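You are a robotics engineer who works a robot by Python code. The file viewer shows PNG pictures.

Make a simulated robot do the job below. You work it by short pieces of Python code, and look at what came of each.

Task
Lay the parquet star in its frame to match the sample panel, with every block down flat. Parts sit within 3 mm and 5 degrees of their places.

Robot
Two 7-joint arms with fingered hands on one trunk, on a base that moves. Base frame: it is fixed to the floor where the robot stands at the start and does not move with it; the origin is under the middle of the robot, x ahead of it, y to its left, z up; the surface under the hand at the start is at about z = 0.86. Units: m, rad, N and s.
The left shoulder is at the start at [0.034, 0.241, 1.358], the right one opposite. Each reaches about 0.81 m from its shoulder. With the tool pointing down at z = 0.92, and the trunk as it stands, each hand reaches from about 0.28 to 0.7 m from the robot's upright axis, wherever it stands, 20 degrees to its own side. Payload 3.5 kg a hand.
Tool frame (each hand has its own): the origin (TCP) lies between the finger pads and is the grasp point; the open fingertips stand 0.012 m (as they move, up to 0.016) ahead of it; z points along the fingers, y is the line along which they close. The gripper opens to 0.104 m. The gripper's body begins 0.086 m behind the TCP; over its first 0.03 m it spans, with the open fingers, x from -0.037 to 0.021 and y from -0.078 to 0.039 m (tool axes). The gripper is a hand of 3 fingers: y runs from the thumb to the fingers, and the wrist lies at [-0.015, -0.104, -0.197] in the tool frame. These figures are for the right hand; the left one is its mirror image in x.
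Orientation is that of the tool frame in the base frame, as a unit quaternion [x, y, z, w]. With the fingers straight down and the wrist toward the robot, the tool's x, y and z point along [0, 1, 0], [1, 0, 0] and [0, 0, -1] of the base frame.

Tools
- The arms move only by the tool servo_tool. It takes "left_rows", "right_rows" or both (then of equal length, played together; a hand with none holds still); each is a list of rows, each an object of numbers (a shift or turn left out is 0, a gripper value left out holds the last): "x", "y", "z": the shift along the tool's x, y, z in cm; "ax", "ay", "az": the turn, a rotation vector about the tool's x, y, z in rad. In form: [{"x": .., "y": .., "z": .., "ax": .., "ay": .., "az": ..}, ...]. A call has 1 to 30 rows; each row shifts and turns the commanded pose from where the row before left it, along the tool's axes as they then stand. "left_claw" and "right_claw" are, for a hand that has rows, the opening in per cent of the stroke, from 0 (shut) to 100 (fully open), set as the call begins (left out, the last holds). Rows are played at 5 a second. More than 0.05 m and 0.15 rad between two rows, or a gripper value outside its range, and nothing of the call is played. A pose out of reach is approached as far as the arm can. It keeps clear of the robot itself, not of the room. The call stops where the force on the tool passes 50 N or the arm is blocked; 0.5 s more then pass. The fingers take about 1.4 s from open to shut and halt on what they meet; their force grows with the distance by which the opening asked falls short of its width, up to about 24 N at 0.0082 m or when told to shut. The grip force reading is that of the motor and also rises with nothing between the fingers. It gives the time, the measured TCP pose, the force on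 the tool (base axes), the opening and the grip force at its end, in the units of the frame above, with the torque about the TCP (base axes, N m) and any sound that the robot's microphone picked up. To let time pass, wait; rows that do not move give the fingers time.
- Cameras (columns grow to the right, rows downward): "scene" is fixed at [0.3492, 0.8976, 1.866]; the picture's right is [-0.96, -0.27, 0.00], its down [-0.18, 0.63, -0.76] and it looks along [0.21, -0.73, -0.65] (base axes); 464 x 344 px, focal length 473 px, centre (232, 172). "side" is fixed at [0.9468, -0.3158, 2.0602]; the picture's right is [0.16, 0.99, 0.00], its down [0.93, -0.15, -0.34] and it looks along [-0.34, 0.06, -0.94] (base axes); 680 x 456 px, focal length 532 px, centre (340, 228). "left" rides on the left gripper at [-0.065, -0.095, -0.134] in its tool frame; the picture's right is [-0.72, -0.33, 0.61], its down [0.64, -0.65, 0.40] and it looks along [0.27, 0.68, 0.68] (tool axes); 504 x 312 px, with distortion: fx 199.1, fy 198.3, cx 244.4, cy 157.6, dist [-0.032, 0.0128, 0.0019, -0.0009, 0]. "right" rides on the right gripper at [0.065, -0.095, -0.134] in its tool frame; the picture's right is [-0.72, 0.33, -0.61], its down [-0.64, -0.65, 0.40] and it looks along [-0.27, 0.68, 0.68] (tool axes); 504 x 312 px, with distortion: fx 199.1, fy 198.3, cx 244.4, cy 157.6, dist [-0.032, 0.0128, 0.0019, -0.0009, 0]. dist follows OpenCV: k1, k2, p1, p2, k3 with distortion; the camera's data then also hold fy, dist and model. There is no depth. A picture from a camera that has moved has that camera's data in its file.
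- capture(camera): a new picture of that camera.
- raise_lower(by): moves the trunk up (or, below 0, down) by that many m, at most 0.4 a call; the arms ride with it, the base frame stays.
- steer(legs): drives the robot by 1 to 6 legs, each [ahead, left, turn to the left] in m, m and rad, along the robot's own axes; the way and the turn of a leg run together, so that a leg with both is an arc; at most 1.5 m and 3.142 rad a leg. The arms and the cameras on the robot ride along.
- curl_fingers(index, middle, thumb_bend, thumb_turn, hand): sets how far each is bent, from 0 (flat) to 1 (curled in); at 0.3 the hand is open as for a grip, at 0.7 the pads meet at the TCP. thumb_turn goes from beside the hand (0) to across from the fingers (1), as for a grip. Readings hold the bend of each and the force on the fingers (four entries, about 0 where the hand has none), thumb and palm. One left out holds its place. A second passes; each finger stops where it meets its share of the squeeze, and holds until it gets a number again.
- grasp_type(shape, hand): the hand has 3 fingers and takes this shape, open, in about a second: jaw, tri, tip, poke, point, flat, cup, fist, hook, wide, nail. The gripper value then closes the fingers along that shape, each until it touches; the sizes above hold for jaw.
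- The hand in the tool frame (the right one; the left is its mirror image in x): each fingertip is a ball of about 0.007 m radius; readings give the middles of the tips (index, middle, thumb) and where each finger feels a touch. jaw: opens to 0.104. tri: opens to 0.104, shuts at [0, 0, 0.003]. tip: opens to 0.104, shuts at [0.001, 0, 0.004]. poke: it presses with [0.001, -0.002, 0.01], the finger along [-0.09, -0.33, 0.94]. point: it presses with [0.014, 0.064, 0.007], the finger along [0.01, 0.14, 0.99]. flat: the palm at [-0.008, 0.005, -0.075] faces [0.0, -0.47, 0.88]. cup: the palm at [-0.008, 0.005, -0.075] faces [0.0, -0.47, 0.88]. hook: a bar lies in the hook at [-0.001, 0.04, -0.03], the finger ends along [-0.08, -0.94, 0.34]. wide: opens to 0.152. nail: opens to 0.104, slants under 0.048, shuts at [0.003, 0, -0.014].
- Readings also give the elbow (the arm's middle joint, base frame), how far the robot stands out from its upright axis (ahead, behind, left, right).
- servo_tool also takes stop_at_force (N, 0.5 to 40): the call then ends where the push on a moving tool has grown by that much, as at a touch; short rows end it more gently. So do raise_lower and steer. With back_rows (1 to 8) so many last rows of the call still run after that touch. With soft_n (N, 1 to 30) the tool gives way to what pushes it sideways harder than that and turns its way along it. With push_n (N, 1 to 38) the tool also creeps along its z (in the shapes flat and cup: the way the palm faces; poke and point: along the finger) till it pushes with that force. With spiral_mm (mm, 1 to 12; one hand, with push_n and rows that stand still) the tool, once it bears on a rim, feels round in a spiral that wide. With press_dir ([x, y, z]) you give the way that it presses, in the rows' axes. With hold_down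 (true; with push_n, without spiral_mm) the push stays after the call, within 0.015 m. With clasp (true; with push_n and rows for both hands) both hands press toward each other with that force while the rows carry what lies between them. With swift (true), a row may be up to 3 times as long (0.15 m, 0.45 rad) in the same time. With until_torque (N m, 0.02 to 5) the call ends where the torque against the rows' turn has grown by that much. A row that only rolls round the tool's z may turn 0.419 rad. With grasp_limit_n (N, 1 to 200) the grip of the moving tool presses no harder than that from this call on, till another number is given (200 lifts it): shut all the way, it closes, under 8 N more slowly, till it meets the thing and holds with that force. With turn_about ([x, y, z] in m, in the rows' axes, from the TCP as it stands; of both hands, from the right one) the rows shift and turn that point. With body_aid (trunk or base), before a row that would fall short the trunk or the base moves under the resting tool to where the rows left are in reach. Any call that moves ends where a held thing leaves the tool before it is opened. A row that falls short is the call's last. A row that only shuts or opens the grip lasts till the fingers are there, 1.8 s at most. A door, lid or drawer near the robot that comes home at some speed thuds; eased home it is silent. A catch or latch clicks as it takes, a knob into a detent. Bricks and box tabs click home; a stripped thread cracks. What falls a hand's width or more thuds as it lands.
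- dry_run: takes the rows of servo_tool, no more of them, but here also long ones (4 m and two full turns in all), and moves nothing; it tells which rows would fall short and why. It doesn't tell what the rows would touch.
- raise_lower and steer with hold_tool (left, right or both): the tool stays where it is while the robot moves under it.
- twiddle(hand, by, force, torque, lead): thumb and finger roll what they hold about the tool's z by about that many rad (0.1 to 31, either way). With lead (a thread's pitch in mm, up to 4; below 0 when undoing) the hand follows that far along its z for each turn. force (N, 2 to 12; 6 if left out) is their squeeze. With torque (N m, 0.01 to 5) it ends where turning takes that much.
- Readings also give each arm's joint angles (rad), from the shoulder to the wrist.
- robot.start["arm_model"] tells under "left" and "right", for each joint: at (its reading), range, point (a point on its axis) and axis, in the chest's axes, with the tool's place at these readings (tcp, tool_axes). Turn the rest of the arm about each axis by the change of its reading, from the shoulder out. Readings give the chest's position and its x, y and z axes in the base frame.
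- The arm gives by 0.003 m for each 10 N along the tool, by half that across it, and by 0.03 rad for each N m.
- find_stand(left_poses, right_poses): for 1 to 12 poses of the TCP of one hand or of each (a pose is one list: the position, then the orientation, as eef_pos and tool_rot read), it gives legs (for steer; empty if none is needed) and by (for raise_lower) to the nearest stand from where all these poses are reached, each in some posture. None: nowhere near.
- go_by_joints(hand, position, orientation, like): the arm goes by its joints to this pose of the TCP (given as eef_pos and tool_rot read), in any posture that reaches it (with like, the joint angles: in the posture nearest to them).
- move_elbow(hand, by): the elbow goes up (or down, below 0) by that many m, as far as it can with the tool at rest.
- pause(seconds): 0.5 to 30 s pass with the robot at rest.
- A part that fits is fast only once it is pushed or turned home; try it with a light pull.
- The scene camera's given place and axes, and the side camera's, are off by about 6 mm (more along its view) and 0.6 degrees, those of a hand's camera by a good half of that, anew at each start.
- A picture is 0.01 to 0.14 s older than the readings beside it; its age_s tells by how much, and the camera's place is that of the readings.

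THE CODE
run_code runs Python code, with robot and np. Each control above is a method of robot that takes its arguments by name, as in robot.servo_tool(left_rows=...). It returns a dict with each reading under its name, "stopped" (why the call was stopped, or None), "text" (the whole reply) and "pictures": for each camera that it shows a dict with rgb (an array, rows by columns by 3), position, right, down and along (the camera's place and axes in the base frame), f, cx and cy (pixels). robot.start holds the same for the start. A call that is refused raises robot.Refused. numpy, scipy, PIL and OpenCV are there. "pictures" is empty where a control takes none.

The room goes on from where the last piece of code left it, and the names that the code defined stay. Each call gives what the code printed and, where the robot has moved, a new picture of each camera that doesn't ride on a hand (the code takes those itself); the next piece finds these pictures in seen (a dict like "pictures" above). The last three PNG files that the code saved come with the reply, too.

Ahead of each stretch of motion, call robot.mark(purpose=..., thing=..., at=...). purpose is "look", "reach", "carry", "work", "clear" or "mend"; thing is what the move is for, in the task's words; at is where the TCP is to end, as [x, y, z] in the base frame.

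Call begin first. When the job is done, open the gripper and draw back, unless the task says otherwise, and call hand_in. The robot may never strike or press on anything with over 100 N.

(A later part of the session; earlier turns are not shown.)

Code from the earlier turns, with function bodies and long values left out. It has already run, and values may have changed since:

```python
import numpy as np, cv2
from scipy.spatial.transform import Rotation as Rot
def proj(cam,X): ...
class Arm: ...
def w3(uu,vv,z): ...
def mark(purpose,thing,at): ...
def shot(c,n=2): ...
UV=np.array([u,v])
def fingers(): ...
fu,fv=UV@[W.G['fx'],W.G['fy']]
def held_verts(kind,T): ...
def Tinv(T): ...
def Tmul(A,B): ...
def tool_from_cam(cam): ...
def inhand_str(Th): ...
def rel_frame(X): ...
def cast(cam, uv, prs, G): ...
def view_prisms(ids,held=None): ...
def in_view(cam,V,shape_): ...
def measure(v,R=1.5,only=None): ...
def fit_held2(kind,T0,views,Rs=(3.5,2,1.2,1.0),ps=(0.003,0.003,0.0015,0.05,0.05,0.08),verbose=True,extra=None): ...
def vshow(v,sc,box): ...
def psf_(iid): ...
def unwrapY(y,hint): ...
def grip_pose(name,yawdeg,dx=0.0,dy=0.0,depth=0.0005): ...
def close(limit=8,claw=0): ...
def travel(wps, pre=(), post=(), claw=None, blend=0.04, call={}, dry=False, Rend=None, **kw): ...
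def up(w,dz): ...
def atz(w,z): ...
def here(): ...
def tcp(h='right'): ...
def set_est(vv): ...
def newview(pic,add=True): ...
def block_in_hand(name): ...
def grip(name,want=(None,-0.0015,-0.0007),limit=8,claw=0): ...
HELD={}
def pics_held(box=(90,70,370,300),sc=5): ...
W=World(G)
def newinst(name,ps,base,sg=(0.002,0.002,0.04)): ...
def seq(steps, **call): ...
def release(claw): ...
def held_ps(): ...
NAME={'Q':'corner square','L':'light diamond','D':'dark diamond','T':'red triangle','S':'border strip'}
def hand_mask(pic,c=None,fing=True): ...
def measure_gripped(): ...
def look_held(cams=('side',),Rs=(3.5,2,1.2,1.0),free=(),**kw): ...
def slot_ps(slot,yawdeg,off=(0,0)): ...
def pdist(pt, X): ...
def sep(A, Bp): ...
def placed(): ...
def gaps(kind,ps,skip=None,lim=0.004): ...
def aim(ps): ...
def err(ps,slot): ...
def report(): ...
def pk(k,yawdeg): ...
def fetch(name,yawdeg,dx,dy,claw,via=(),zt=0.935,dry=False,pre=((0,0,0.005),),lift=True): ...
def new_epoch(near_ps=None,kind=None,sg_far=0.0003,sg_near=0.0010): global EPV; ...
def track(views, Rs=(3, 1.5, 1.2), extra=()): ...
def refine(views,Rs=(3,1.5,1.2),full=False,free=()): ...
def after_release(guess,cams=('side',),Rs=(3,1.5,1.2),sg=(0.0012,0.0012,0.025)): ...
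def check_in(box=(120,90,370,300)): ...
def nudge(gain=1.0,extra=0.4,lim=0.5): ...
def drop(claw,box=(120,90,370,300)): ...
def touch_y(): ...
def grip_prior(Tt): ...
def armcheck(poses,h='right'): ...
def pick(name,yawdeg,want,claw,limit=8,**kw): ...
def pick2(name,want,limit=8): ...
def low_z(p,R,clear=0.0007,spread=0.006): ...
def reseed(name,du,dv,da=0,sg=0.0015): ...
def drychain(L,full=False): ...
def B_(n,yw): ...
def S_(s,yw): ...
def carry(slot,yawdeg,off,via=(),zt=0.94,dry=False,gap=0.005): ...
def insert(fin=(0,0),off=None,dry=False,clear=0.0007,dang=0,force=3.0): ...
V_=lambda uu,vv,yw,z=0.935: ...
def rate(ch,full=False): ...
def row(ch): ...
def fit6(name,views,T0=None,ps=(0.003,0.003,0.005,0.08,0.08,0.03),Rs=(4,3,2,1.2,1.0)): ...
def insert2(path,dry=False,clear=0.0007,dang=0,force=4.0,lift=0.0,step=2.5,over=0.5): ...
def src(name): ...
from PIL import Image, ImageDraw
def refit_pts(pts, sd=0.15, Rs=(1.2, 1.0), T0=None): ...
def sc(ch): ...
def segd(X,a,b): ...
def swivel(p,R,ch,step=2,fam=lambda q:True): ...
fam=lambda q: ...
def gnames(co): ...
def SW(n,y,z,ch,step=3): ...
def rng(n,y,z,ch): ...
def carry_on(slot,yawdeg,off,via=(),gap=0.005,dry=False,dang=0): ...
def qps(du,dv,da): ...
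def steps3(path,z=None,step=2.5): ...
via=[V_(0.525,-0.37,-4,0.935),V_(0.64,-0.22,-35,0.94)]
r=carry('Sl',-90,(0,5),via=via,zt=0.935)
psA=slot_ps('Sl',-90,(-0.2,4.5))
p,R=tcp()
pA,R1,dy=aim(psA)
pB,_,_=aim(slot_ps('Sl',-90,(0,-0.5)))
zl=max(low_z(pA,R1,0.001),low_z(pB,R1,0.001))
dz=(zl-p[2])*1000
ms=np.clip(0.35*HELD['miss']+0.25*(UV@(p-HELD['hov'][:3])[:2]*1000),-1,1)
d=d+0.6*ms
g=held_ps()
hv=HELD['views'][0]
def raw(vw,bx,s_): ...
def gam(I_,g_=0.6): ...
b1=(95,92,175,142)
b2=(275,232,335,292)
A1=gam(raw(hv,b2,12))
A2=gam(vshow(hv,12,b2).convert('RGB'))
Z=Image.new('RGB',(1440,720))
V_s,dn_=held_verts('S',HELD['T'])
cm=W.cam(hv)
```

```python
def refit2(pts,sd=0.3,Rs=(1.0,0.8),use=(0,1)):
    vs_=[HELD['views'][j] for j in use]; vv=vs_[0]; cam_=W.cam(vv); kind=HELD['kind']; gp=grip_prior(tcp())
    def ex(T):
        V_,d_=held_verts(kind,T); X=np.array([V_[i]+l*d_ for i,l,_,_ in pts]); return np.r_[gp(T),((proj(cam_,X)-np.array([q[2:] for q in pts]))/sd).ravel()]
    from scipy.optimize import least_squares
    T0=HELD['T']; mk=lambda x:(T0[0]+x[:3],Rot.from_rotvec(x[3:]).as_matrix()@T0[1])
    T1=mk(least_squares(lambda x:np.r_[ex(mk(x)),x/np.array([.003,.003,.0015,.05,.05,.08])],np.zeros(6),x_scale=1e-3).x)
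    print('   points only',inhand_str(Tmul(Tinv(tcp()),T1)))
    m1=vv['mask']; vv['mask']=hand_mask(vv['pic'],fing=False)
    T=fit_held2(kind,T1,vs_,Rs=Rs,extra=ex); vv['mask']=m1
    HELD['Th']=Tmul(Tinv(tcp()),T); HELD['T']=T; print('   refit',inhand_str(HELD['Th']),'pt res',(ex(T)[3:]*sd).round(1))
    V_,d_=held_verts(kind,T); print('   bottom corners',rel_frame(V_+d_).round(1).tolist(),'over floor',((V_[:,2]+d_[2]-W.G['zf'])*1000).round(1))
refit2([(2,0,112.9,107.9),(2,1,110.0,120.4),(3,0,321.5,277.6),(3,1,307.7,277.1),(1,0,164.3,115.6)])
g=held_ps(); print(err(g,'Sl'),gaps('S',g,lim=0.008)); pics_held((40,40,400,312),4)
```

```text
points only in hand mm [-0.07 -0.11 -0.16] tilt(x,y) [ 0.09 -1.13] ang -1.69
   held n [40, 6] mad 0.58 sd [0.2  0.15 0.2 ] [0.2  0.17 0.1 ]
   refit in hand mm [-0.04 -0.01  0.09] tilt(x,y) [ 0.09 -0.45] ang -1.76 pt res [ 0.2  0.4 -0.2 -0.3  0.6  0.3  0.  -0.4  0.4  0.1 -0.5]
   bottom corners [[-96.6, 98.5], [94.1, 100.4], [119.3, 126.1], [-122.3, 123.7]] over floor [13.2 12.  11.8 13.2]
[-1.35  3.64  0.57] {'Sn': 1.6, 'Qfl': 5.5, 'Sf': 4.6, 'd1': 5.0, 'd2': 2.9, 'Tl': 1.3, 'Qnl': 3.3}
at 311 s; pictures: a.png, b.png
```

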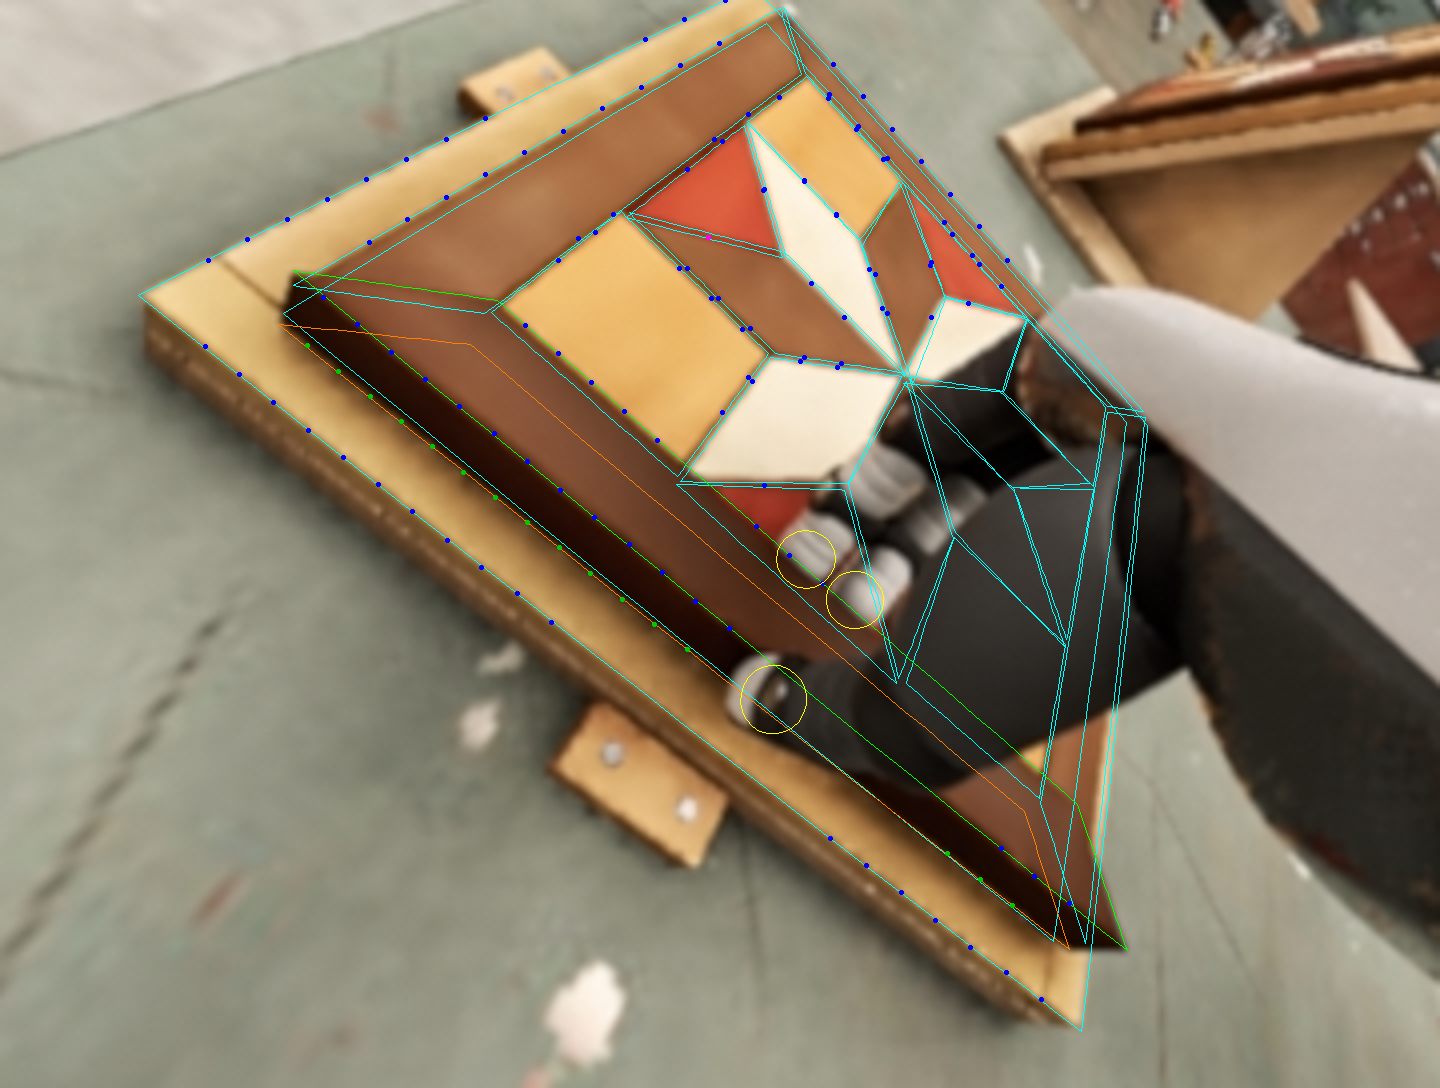

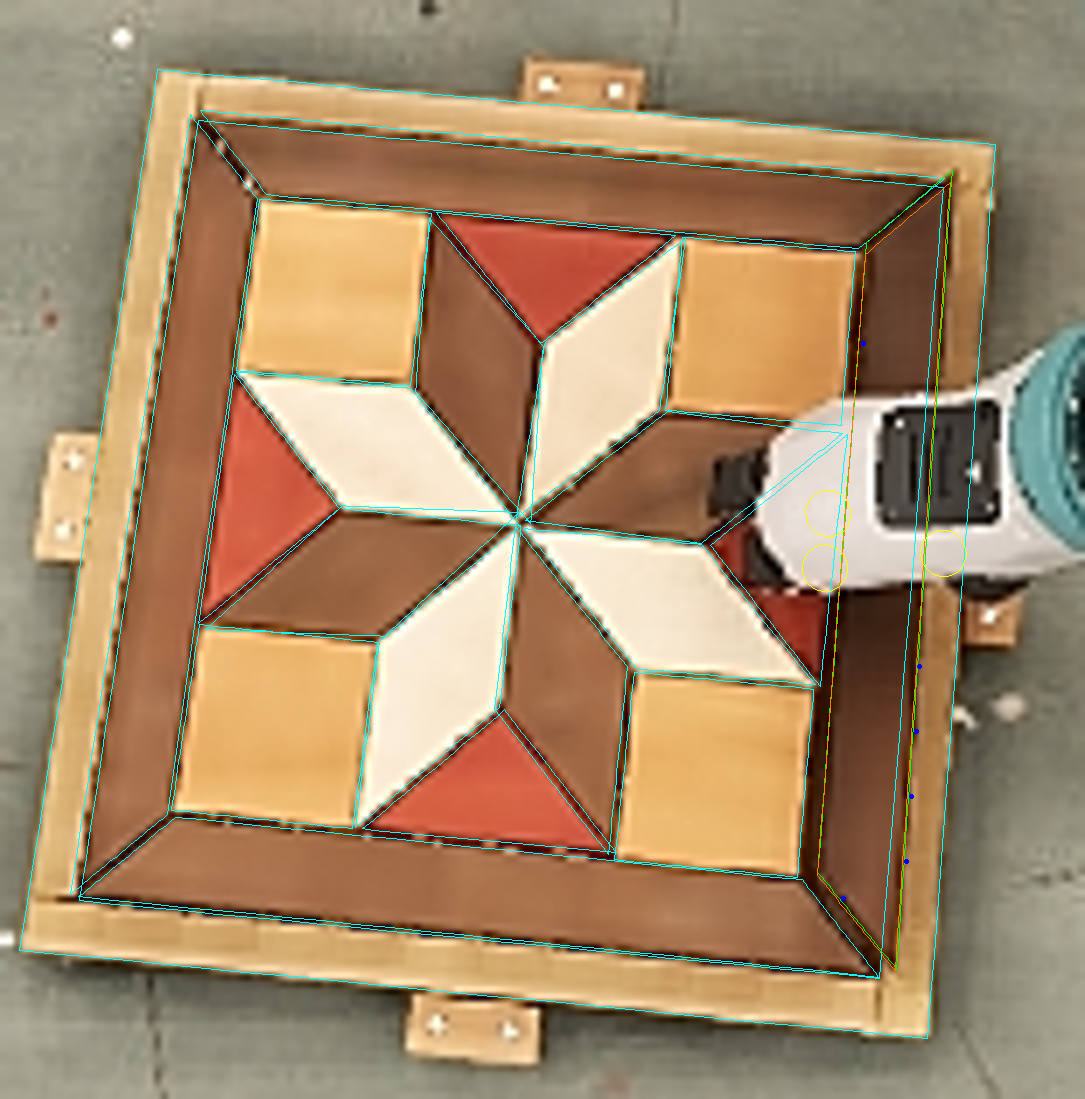

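```python
seq([(1.2,-0.9,0,-0.55),(0,-1.6,0,0),(0,-1.6,0,0)],stop_at_force=4); fingers()
reseed('T4',0,0.1,0); reseed('D4',-0.4,0,-1.5); reseed('Q4',-0.6,0,0.2); HELD['fin']=slot_ps('Sl',-90,(0,-0.4))
g=check_in((40,40,400,312)); hv=HELD['views'][0]
A1=gam(raw(hv,b1,12)); A2=gam(vshow(hv,12,b1).convert('RGB')); B1=gam(raw(hv,b2,10)); B2=gam(vshow(hv,10,b2).convert('RGB'))
Z=Image.new('RGB',(1560,1200)); Z.paste(A1,(0,0)); Z.paste(A2,(0,600)); Z.paste(B1,(960,0)); Z.paste(B2,(960,600)); Z.save('c.png')
vshow(hv,4,(40,40,400,312)).save('a.png')
V_s,dn_=held_verts('S',HELD['T']); cm=W.cam(hv); print(proj(cm,V_s).round(2),proj(cm,V_s+dn_).round(2))
```

```text
t=312.1 stop=None uv=[ 0.843  -0.0577] z=0.9048 yaw=-88.33 tilt=[0.03 0.23] F=[-0.5, 1.5, -0.5] gap=0.0216 gf=7.6 elbow=[ 0.557 -0.014  1.068] q=[ 0.65  0.22  0.57  1.2  -0.81 -1.86  1.56]
   > right_touch: [[0.0061, 0.0136, 0.0039], [-0.0114, 0.013, 0.0032], [0.0002, -0.0121, 0.0036]]
    ['right_bend: [0.61, 0.62, 0.62, 1.0]', 'right_finger forces: [4.5, 2.0, 0.0, 0.0, 7.0, 0.0]', 'right_fingertips: [[0.0062, 0.0179, 0.0035], [-0.0103, 0.0177, 0.0033], [0.0001, -0.0182, 0.0022]]', 'right_touch: [[0.0061, 0.0136, 0.0039], [-0.0114, 0.013, 0.0032], [0.0002, -0.0121, 0.0036]]']
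   views [('right', 97, 0.12, [-0.8, -0.1, 0.2, -2.1, -3.9, -1.1])]
   held n [40] mad 0.68 sd [0.51 0.26 0.39] [0.25 0.51 0.32]
   hand only  in hand mm [ 1.74  0.12 -0.55] tilt(x,y) [1.67 1.45] ang -1.25
   held n [39, 10] mad 0.82 sd [0.39 0.23 0.32] [0.23 0.31 0.19]
   all        in hand mm [ 1.53 -0.36 -1.26] tilt(x,y) [1.74 1.43] ang -1.32
   bottom corners (frame mm) [[-94.0, 97.5], [96.6, 98.9], [121.9, 124.6], [-119.6, 122.7]] over floor [16.2  9.5  9.3 17.8]
   now [1.51 2.08 0.38] wanted [ 0.  -0.4  0. ] {'Sn': 2.8, 'Qfl': 3.6, 'Sf': 1.2, 'd1': 3.2, 'd2': 2.1, 'Tl': 2.4, 'Qnl': 2.1}
[[311.4  239.44]
 [161.12 115.74]
 [109.61 108.75]
 [325.55 276.22]] [[298.19 242.13]
 [154.65 127.46]
 [106.23 122.81]
 [310.85 276.97]]
at 312 s; pictures: scene, side, b.png, c.png, a.png
```

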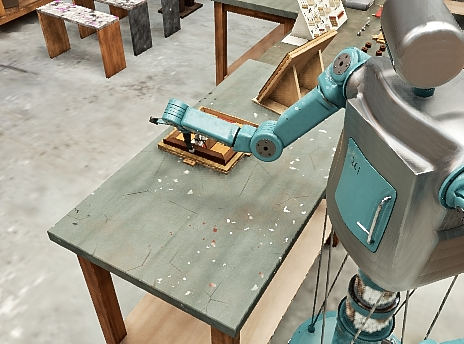

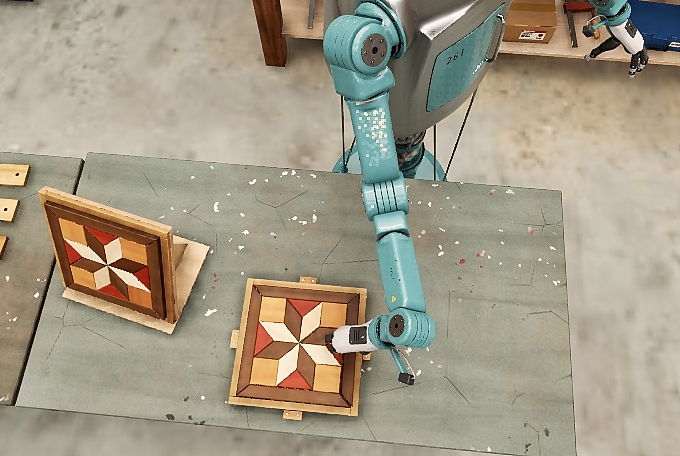

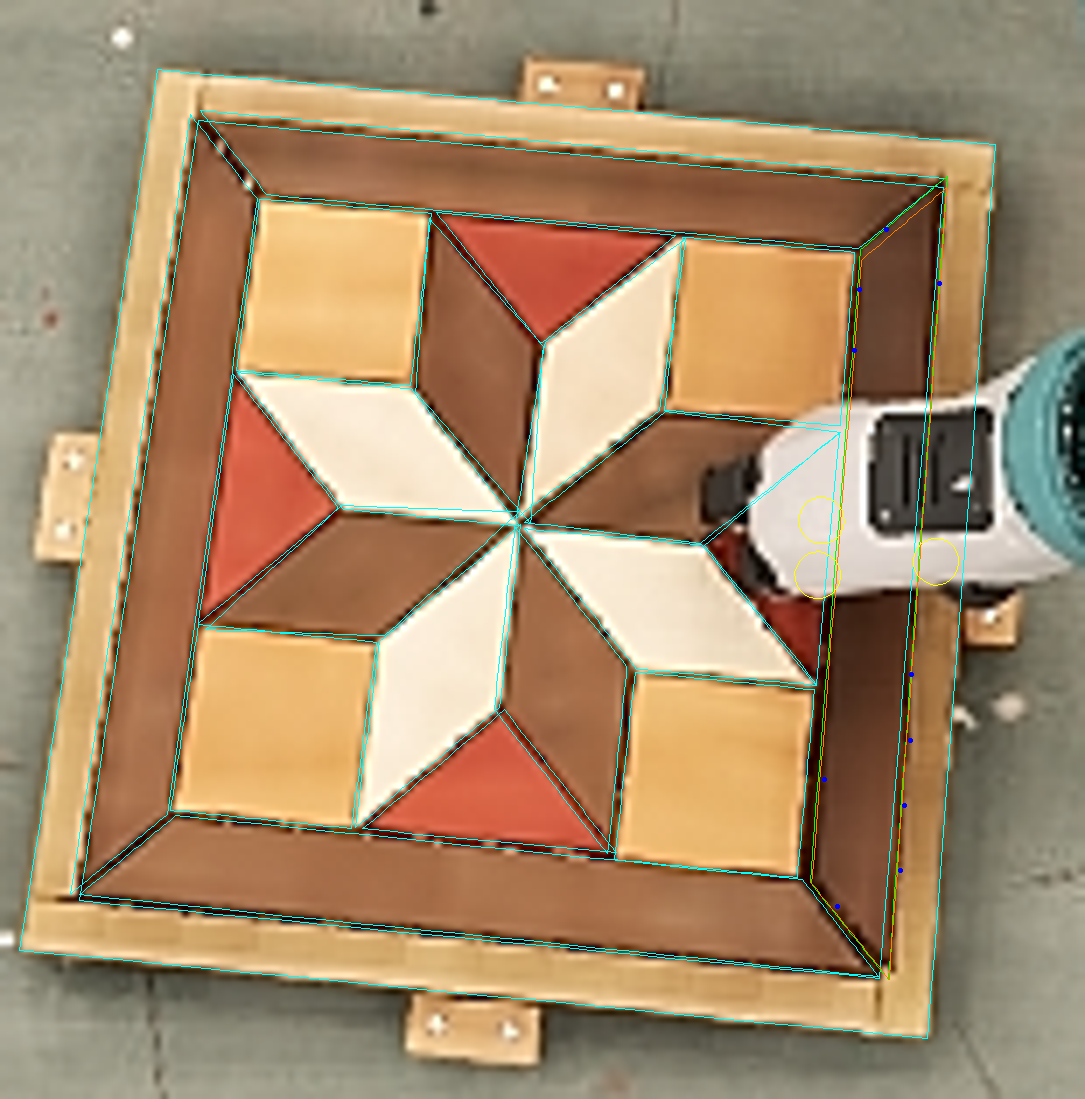

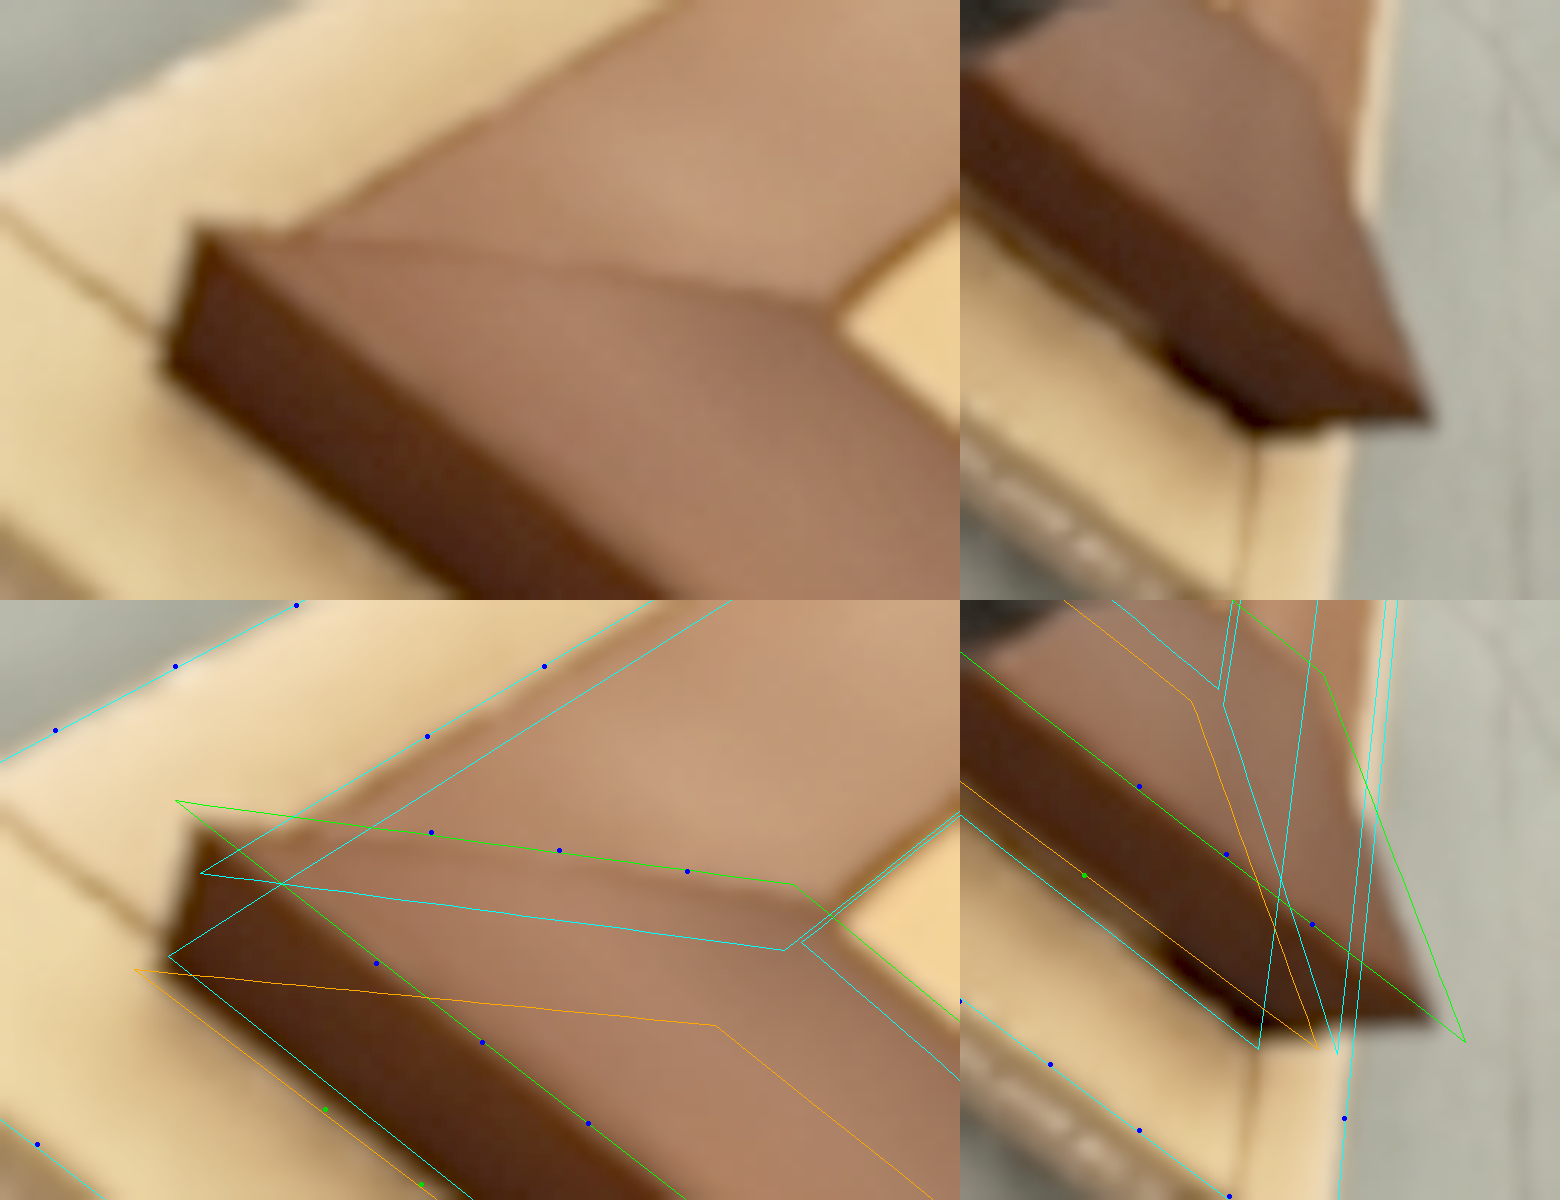

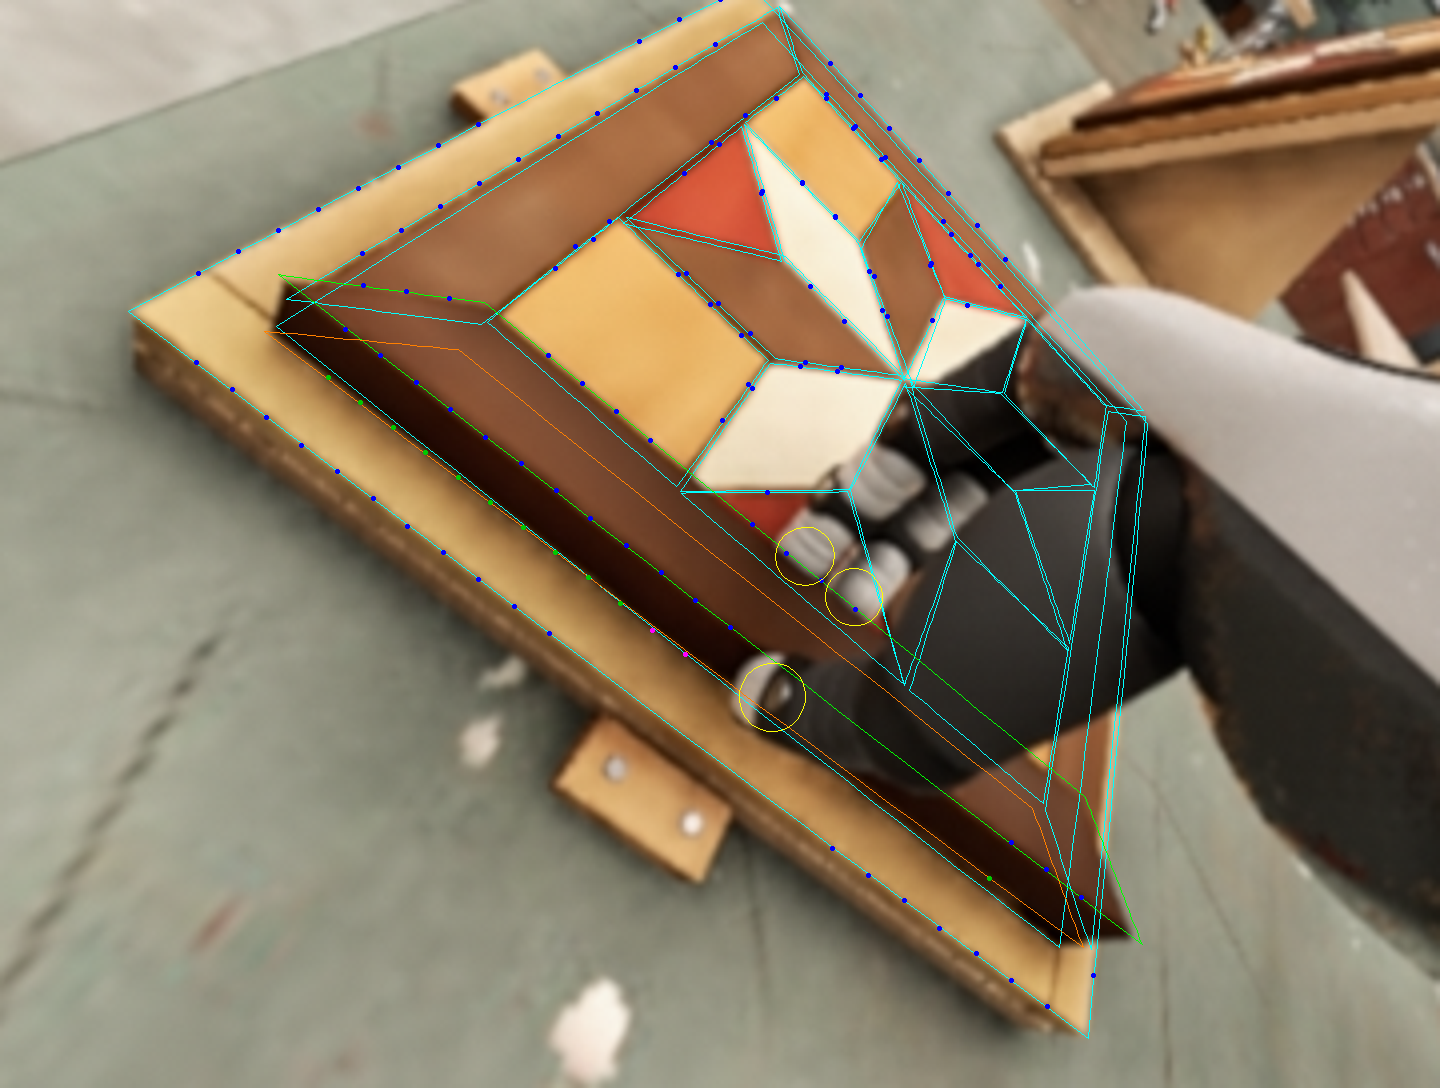

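```python
HELD['T']=Tmul(tcp(),(np.array([0.0001,0.0,0.0]),Rot.from_euler('z',0).as_matrix()@Tmul(Tinv(tcp()),HELD['T'])[1]))
refit2([(2,0,111.0,110.5),(2,1,108.3,122.7),(3,0,322.75,274.6),(1,0,163.3,117.5)])
g=held_ps(); print(err(g,'Sl'),gaps('S',g,lim=0.008)); pics_held((40,40,400,312),4)
sv=HELD['views'][1]; Z=Image.new('RGB',(1500,1000))
for j,bx in enumerate([(335,280,372,310),(328,385,365,415)]):
    Z.paste(gam(raw(sv,bx,16)),(j*750,0)); Z.paste(gam(vshow(sv,16,bx).convert('RGB')),(j*750,500))
Z.save('c.png')
```

```text
points only in hand mm [-0.76  0.15 -0.21] tilt(x,y) [ 0.01 -0.5 ] ang -0.30
   held n [40, 7] mad 0.74 sd [0.2  0.15 0.22] [0.21 0.18 0.11]
   refit in hand mm [-0.82  0.52  0.18] tilt(x,y) [0.26 1.22] ang -0.34 pt res [ 0.3  0.9  0.1 -0.5  1.4  0.5 -0.1 -0.2 -0.4]
   bottom corners [[-95.7, 94.9], [95.0, 99.5], [119.8, 125.5], [-121.8, 119.8]] over floor [12.3 10.6 11.  13.1]
[-0.58  1.11  1.36] {'Sn': -0.9, 'Qfl': 3.3, 'Sf': 3.0, 'd1': 2.9, 'd2': 0.5, 'Tl': 0.8, 'Qnl': -0.4}
at 312 s; pictures: a.png, b.png, c.png
```

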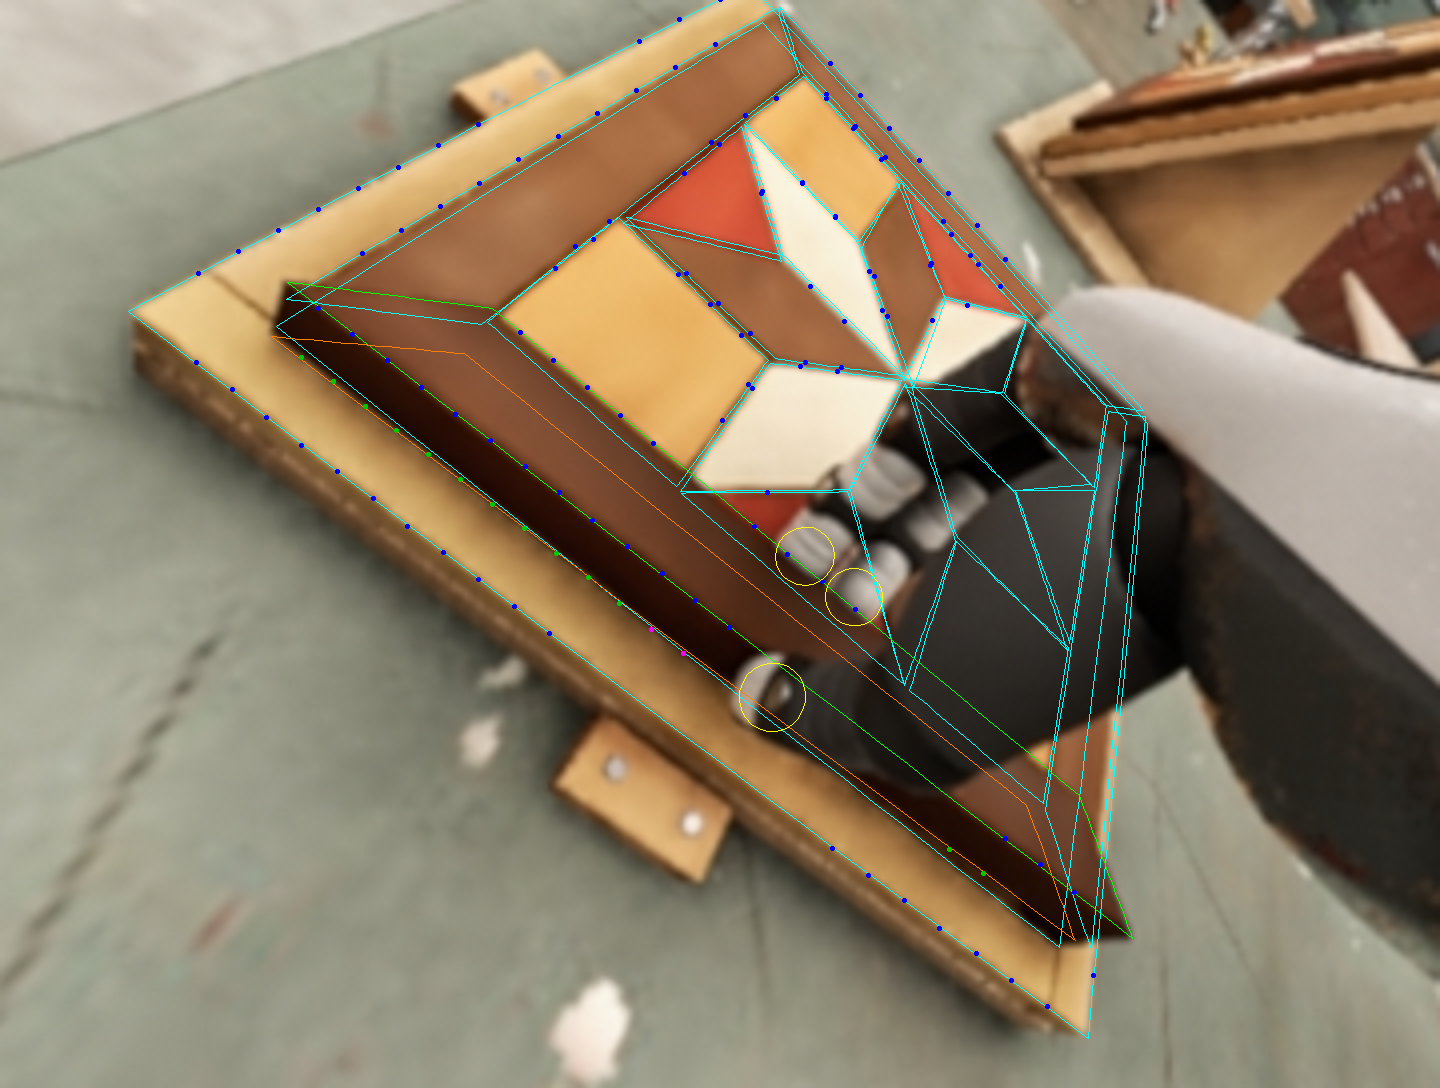

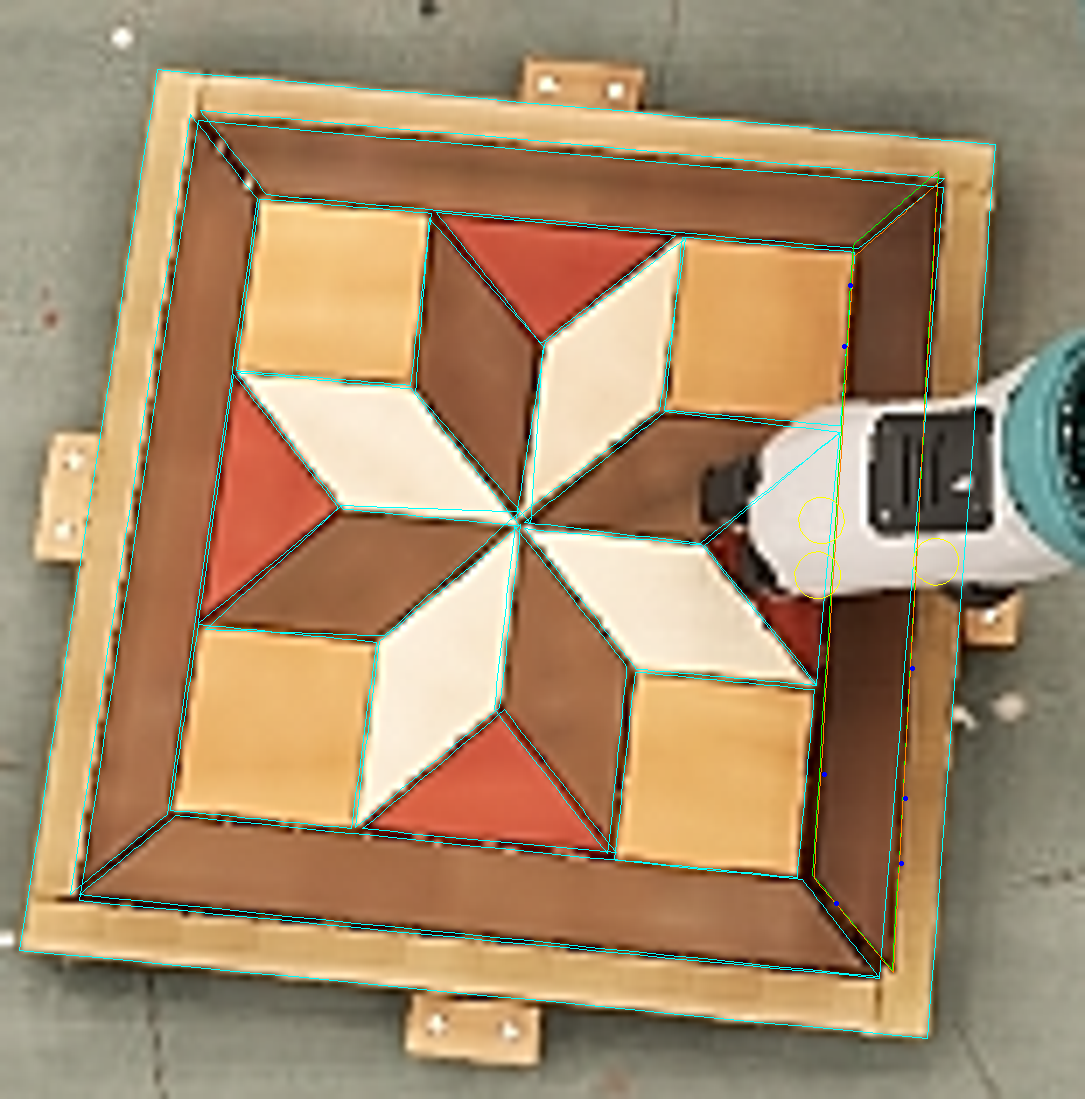

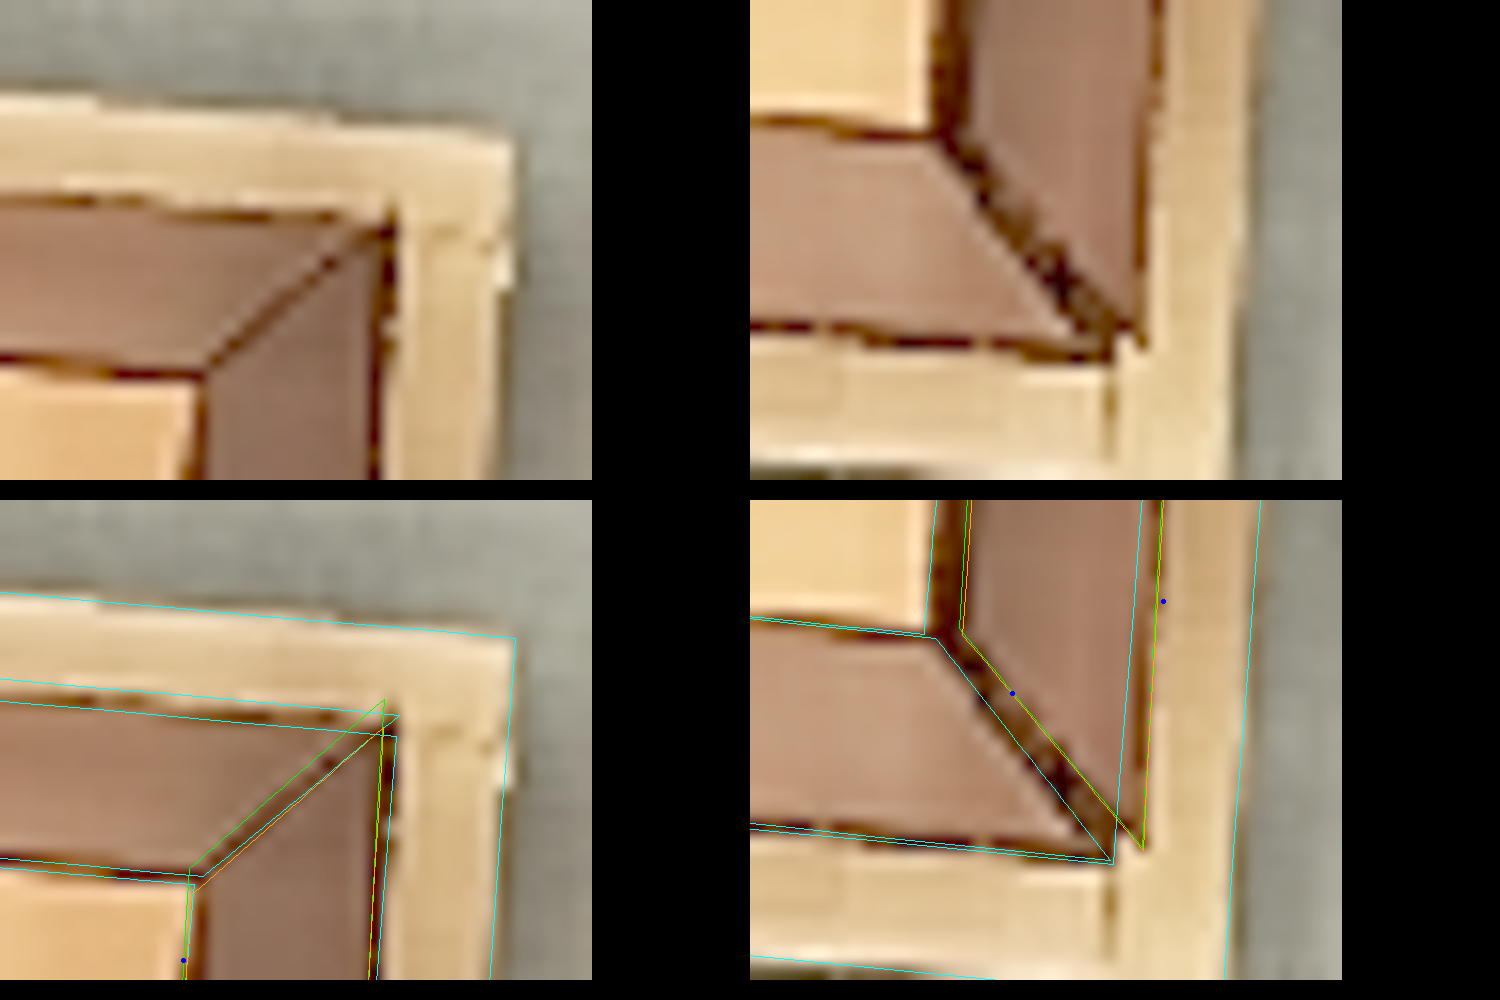

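```python
seq([(0.2,-0.9,0,-0.7),(0.1,-0.9,0,-0.7)],stop_at_force=4); fingers()
def look_strip():
    vv=newview(shot('right')); sv=newview(shot('side'),False); T=Tmul(tool_from_cam(W.cam(vv)),HELD['Th']); vv['held']=held_verts('S',T); sv['held']=vv['held']
    refine([vv],full=False); set_est(vv); HELD['T']=Tmul(tcp(),HELD['Th']); vv['held']=sv['held']=held_verts('S',HELD['T']); HELD['views']=[vv,sv]; show_strip()
def show_strip():
    hv,sv=HELD['views']; Z=Image.new('RGB',(1560,1200)); Z.paste(gam(raw(hv,b1,12)),(0,0)); Z.paste(gam(vshow(hv,12,b1).convert('RGB')),(0,600)); Z.paste(gam(raw(hv,b2,10)),(960,0)); Z.paste(gam(vshow(hv,10,b2).convert('RGB')),(960,600)); Z.save('a.png')
    Z=Image.new('RGB',(1200,1000))
    for j,bx in enumerate([(335,280,372,310),(328,385,365,415)]):
        Z.paste(gam(raw(sv,bx,16)),(j*600,0)); Z.paste(gam(vshow(sv,16,bx).convert('RGB')),(j*600,500))
    Z.save('b.png'); V_,d_=held_verts('S',HELD['T']); cm=W.cam(hv); print(proj(cm,V_).round(2).tolist(),proj(cm,V_+d_).round(2).tolist()); g_=held_ps(); print(err(g_,'Sl'),rel_frame(V_+d_).round(1).tolist())
look_strip()
```

```text
t=313.4 stop=None uv=[ 0.8433 -0.061 ] z=0.9049 yaw=-89.49 tilt=[0.14 0.21] F=[1.1, 1.7, -0.6] gap=0.0219 gf=8.2 elbow=[ 0.557 -0.015  1.067] q=[ 0.65  0.23  0.58  1.19 -0.81 -1.87  1.57]
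   > right_touch: [[0.0062, 0.0133, 0.0045], [-0.0112, 0.0134, 0.0036], [-0.0005, -0.013, 0.0034]]
    ['right_bend: [0.62, 0.62, 0.62, 1.0]', 'right_finger forces: [4.2, 2.2, 0.1, 0.0, 8.0, 0.0]', 'right_fingertips: [[0.0059, 0.0167, 0.0039], [-0.0103, 0.0177, 0.0033], [0.0001, -0.0182, 0.0022]]', 'right_touch: [[0.0062, 0.0133, 0.0045], [-0.0112, 0.0134, 0.0036], [-0.0005, -0.013, 0.0034]]']
   views [('right', 99, 0.14, [-0.1, 0.0, -0.2, -1.2, -2.0, -0.3])]
[[309.83, 238.85], [163.14, 117.13], [111.9, 110.55], [323.2, 274.5]] [[296.73, 241.25], [156.12, 128.42], [107.84, 124.14], [308.76, 275.06]]
[-0.23 -1.73  0.21] [[-95.6, 94.0], [95.1, 94.7], [120.5, 120.3], [-121.2, 119.4]]
at 313 s; pictures: scene, side, a.png, b.png
```

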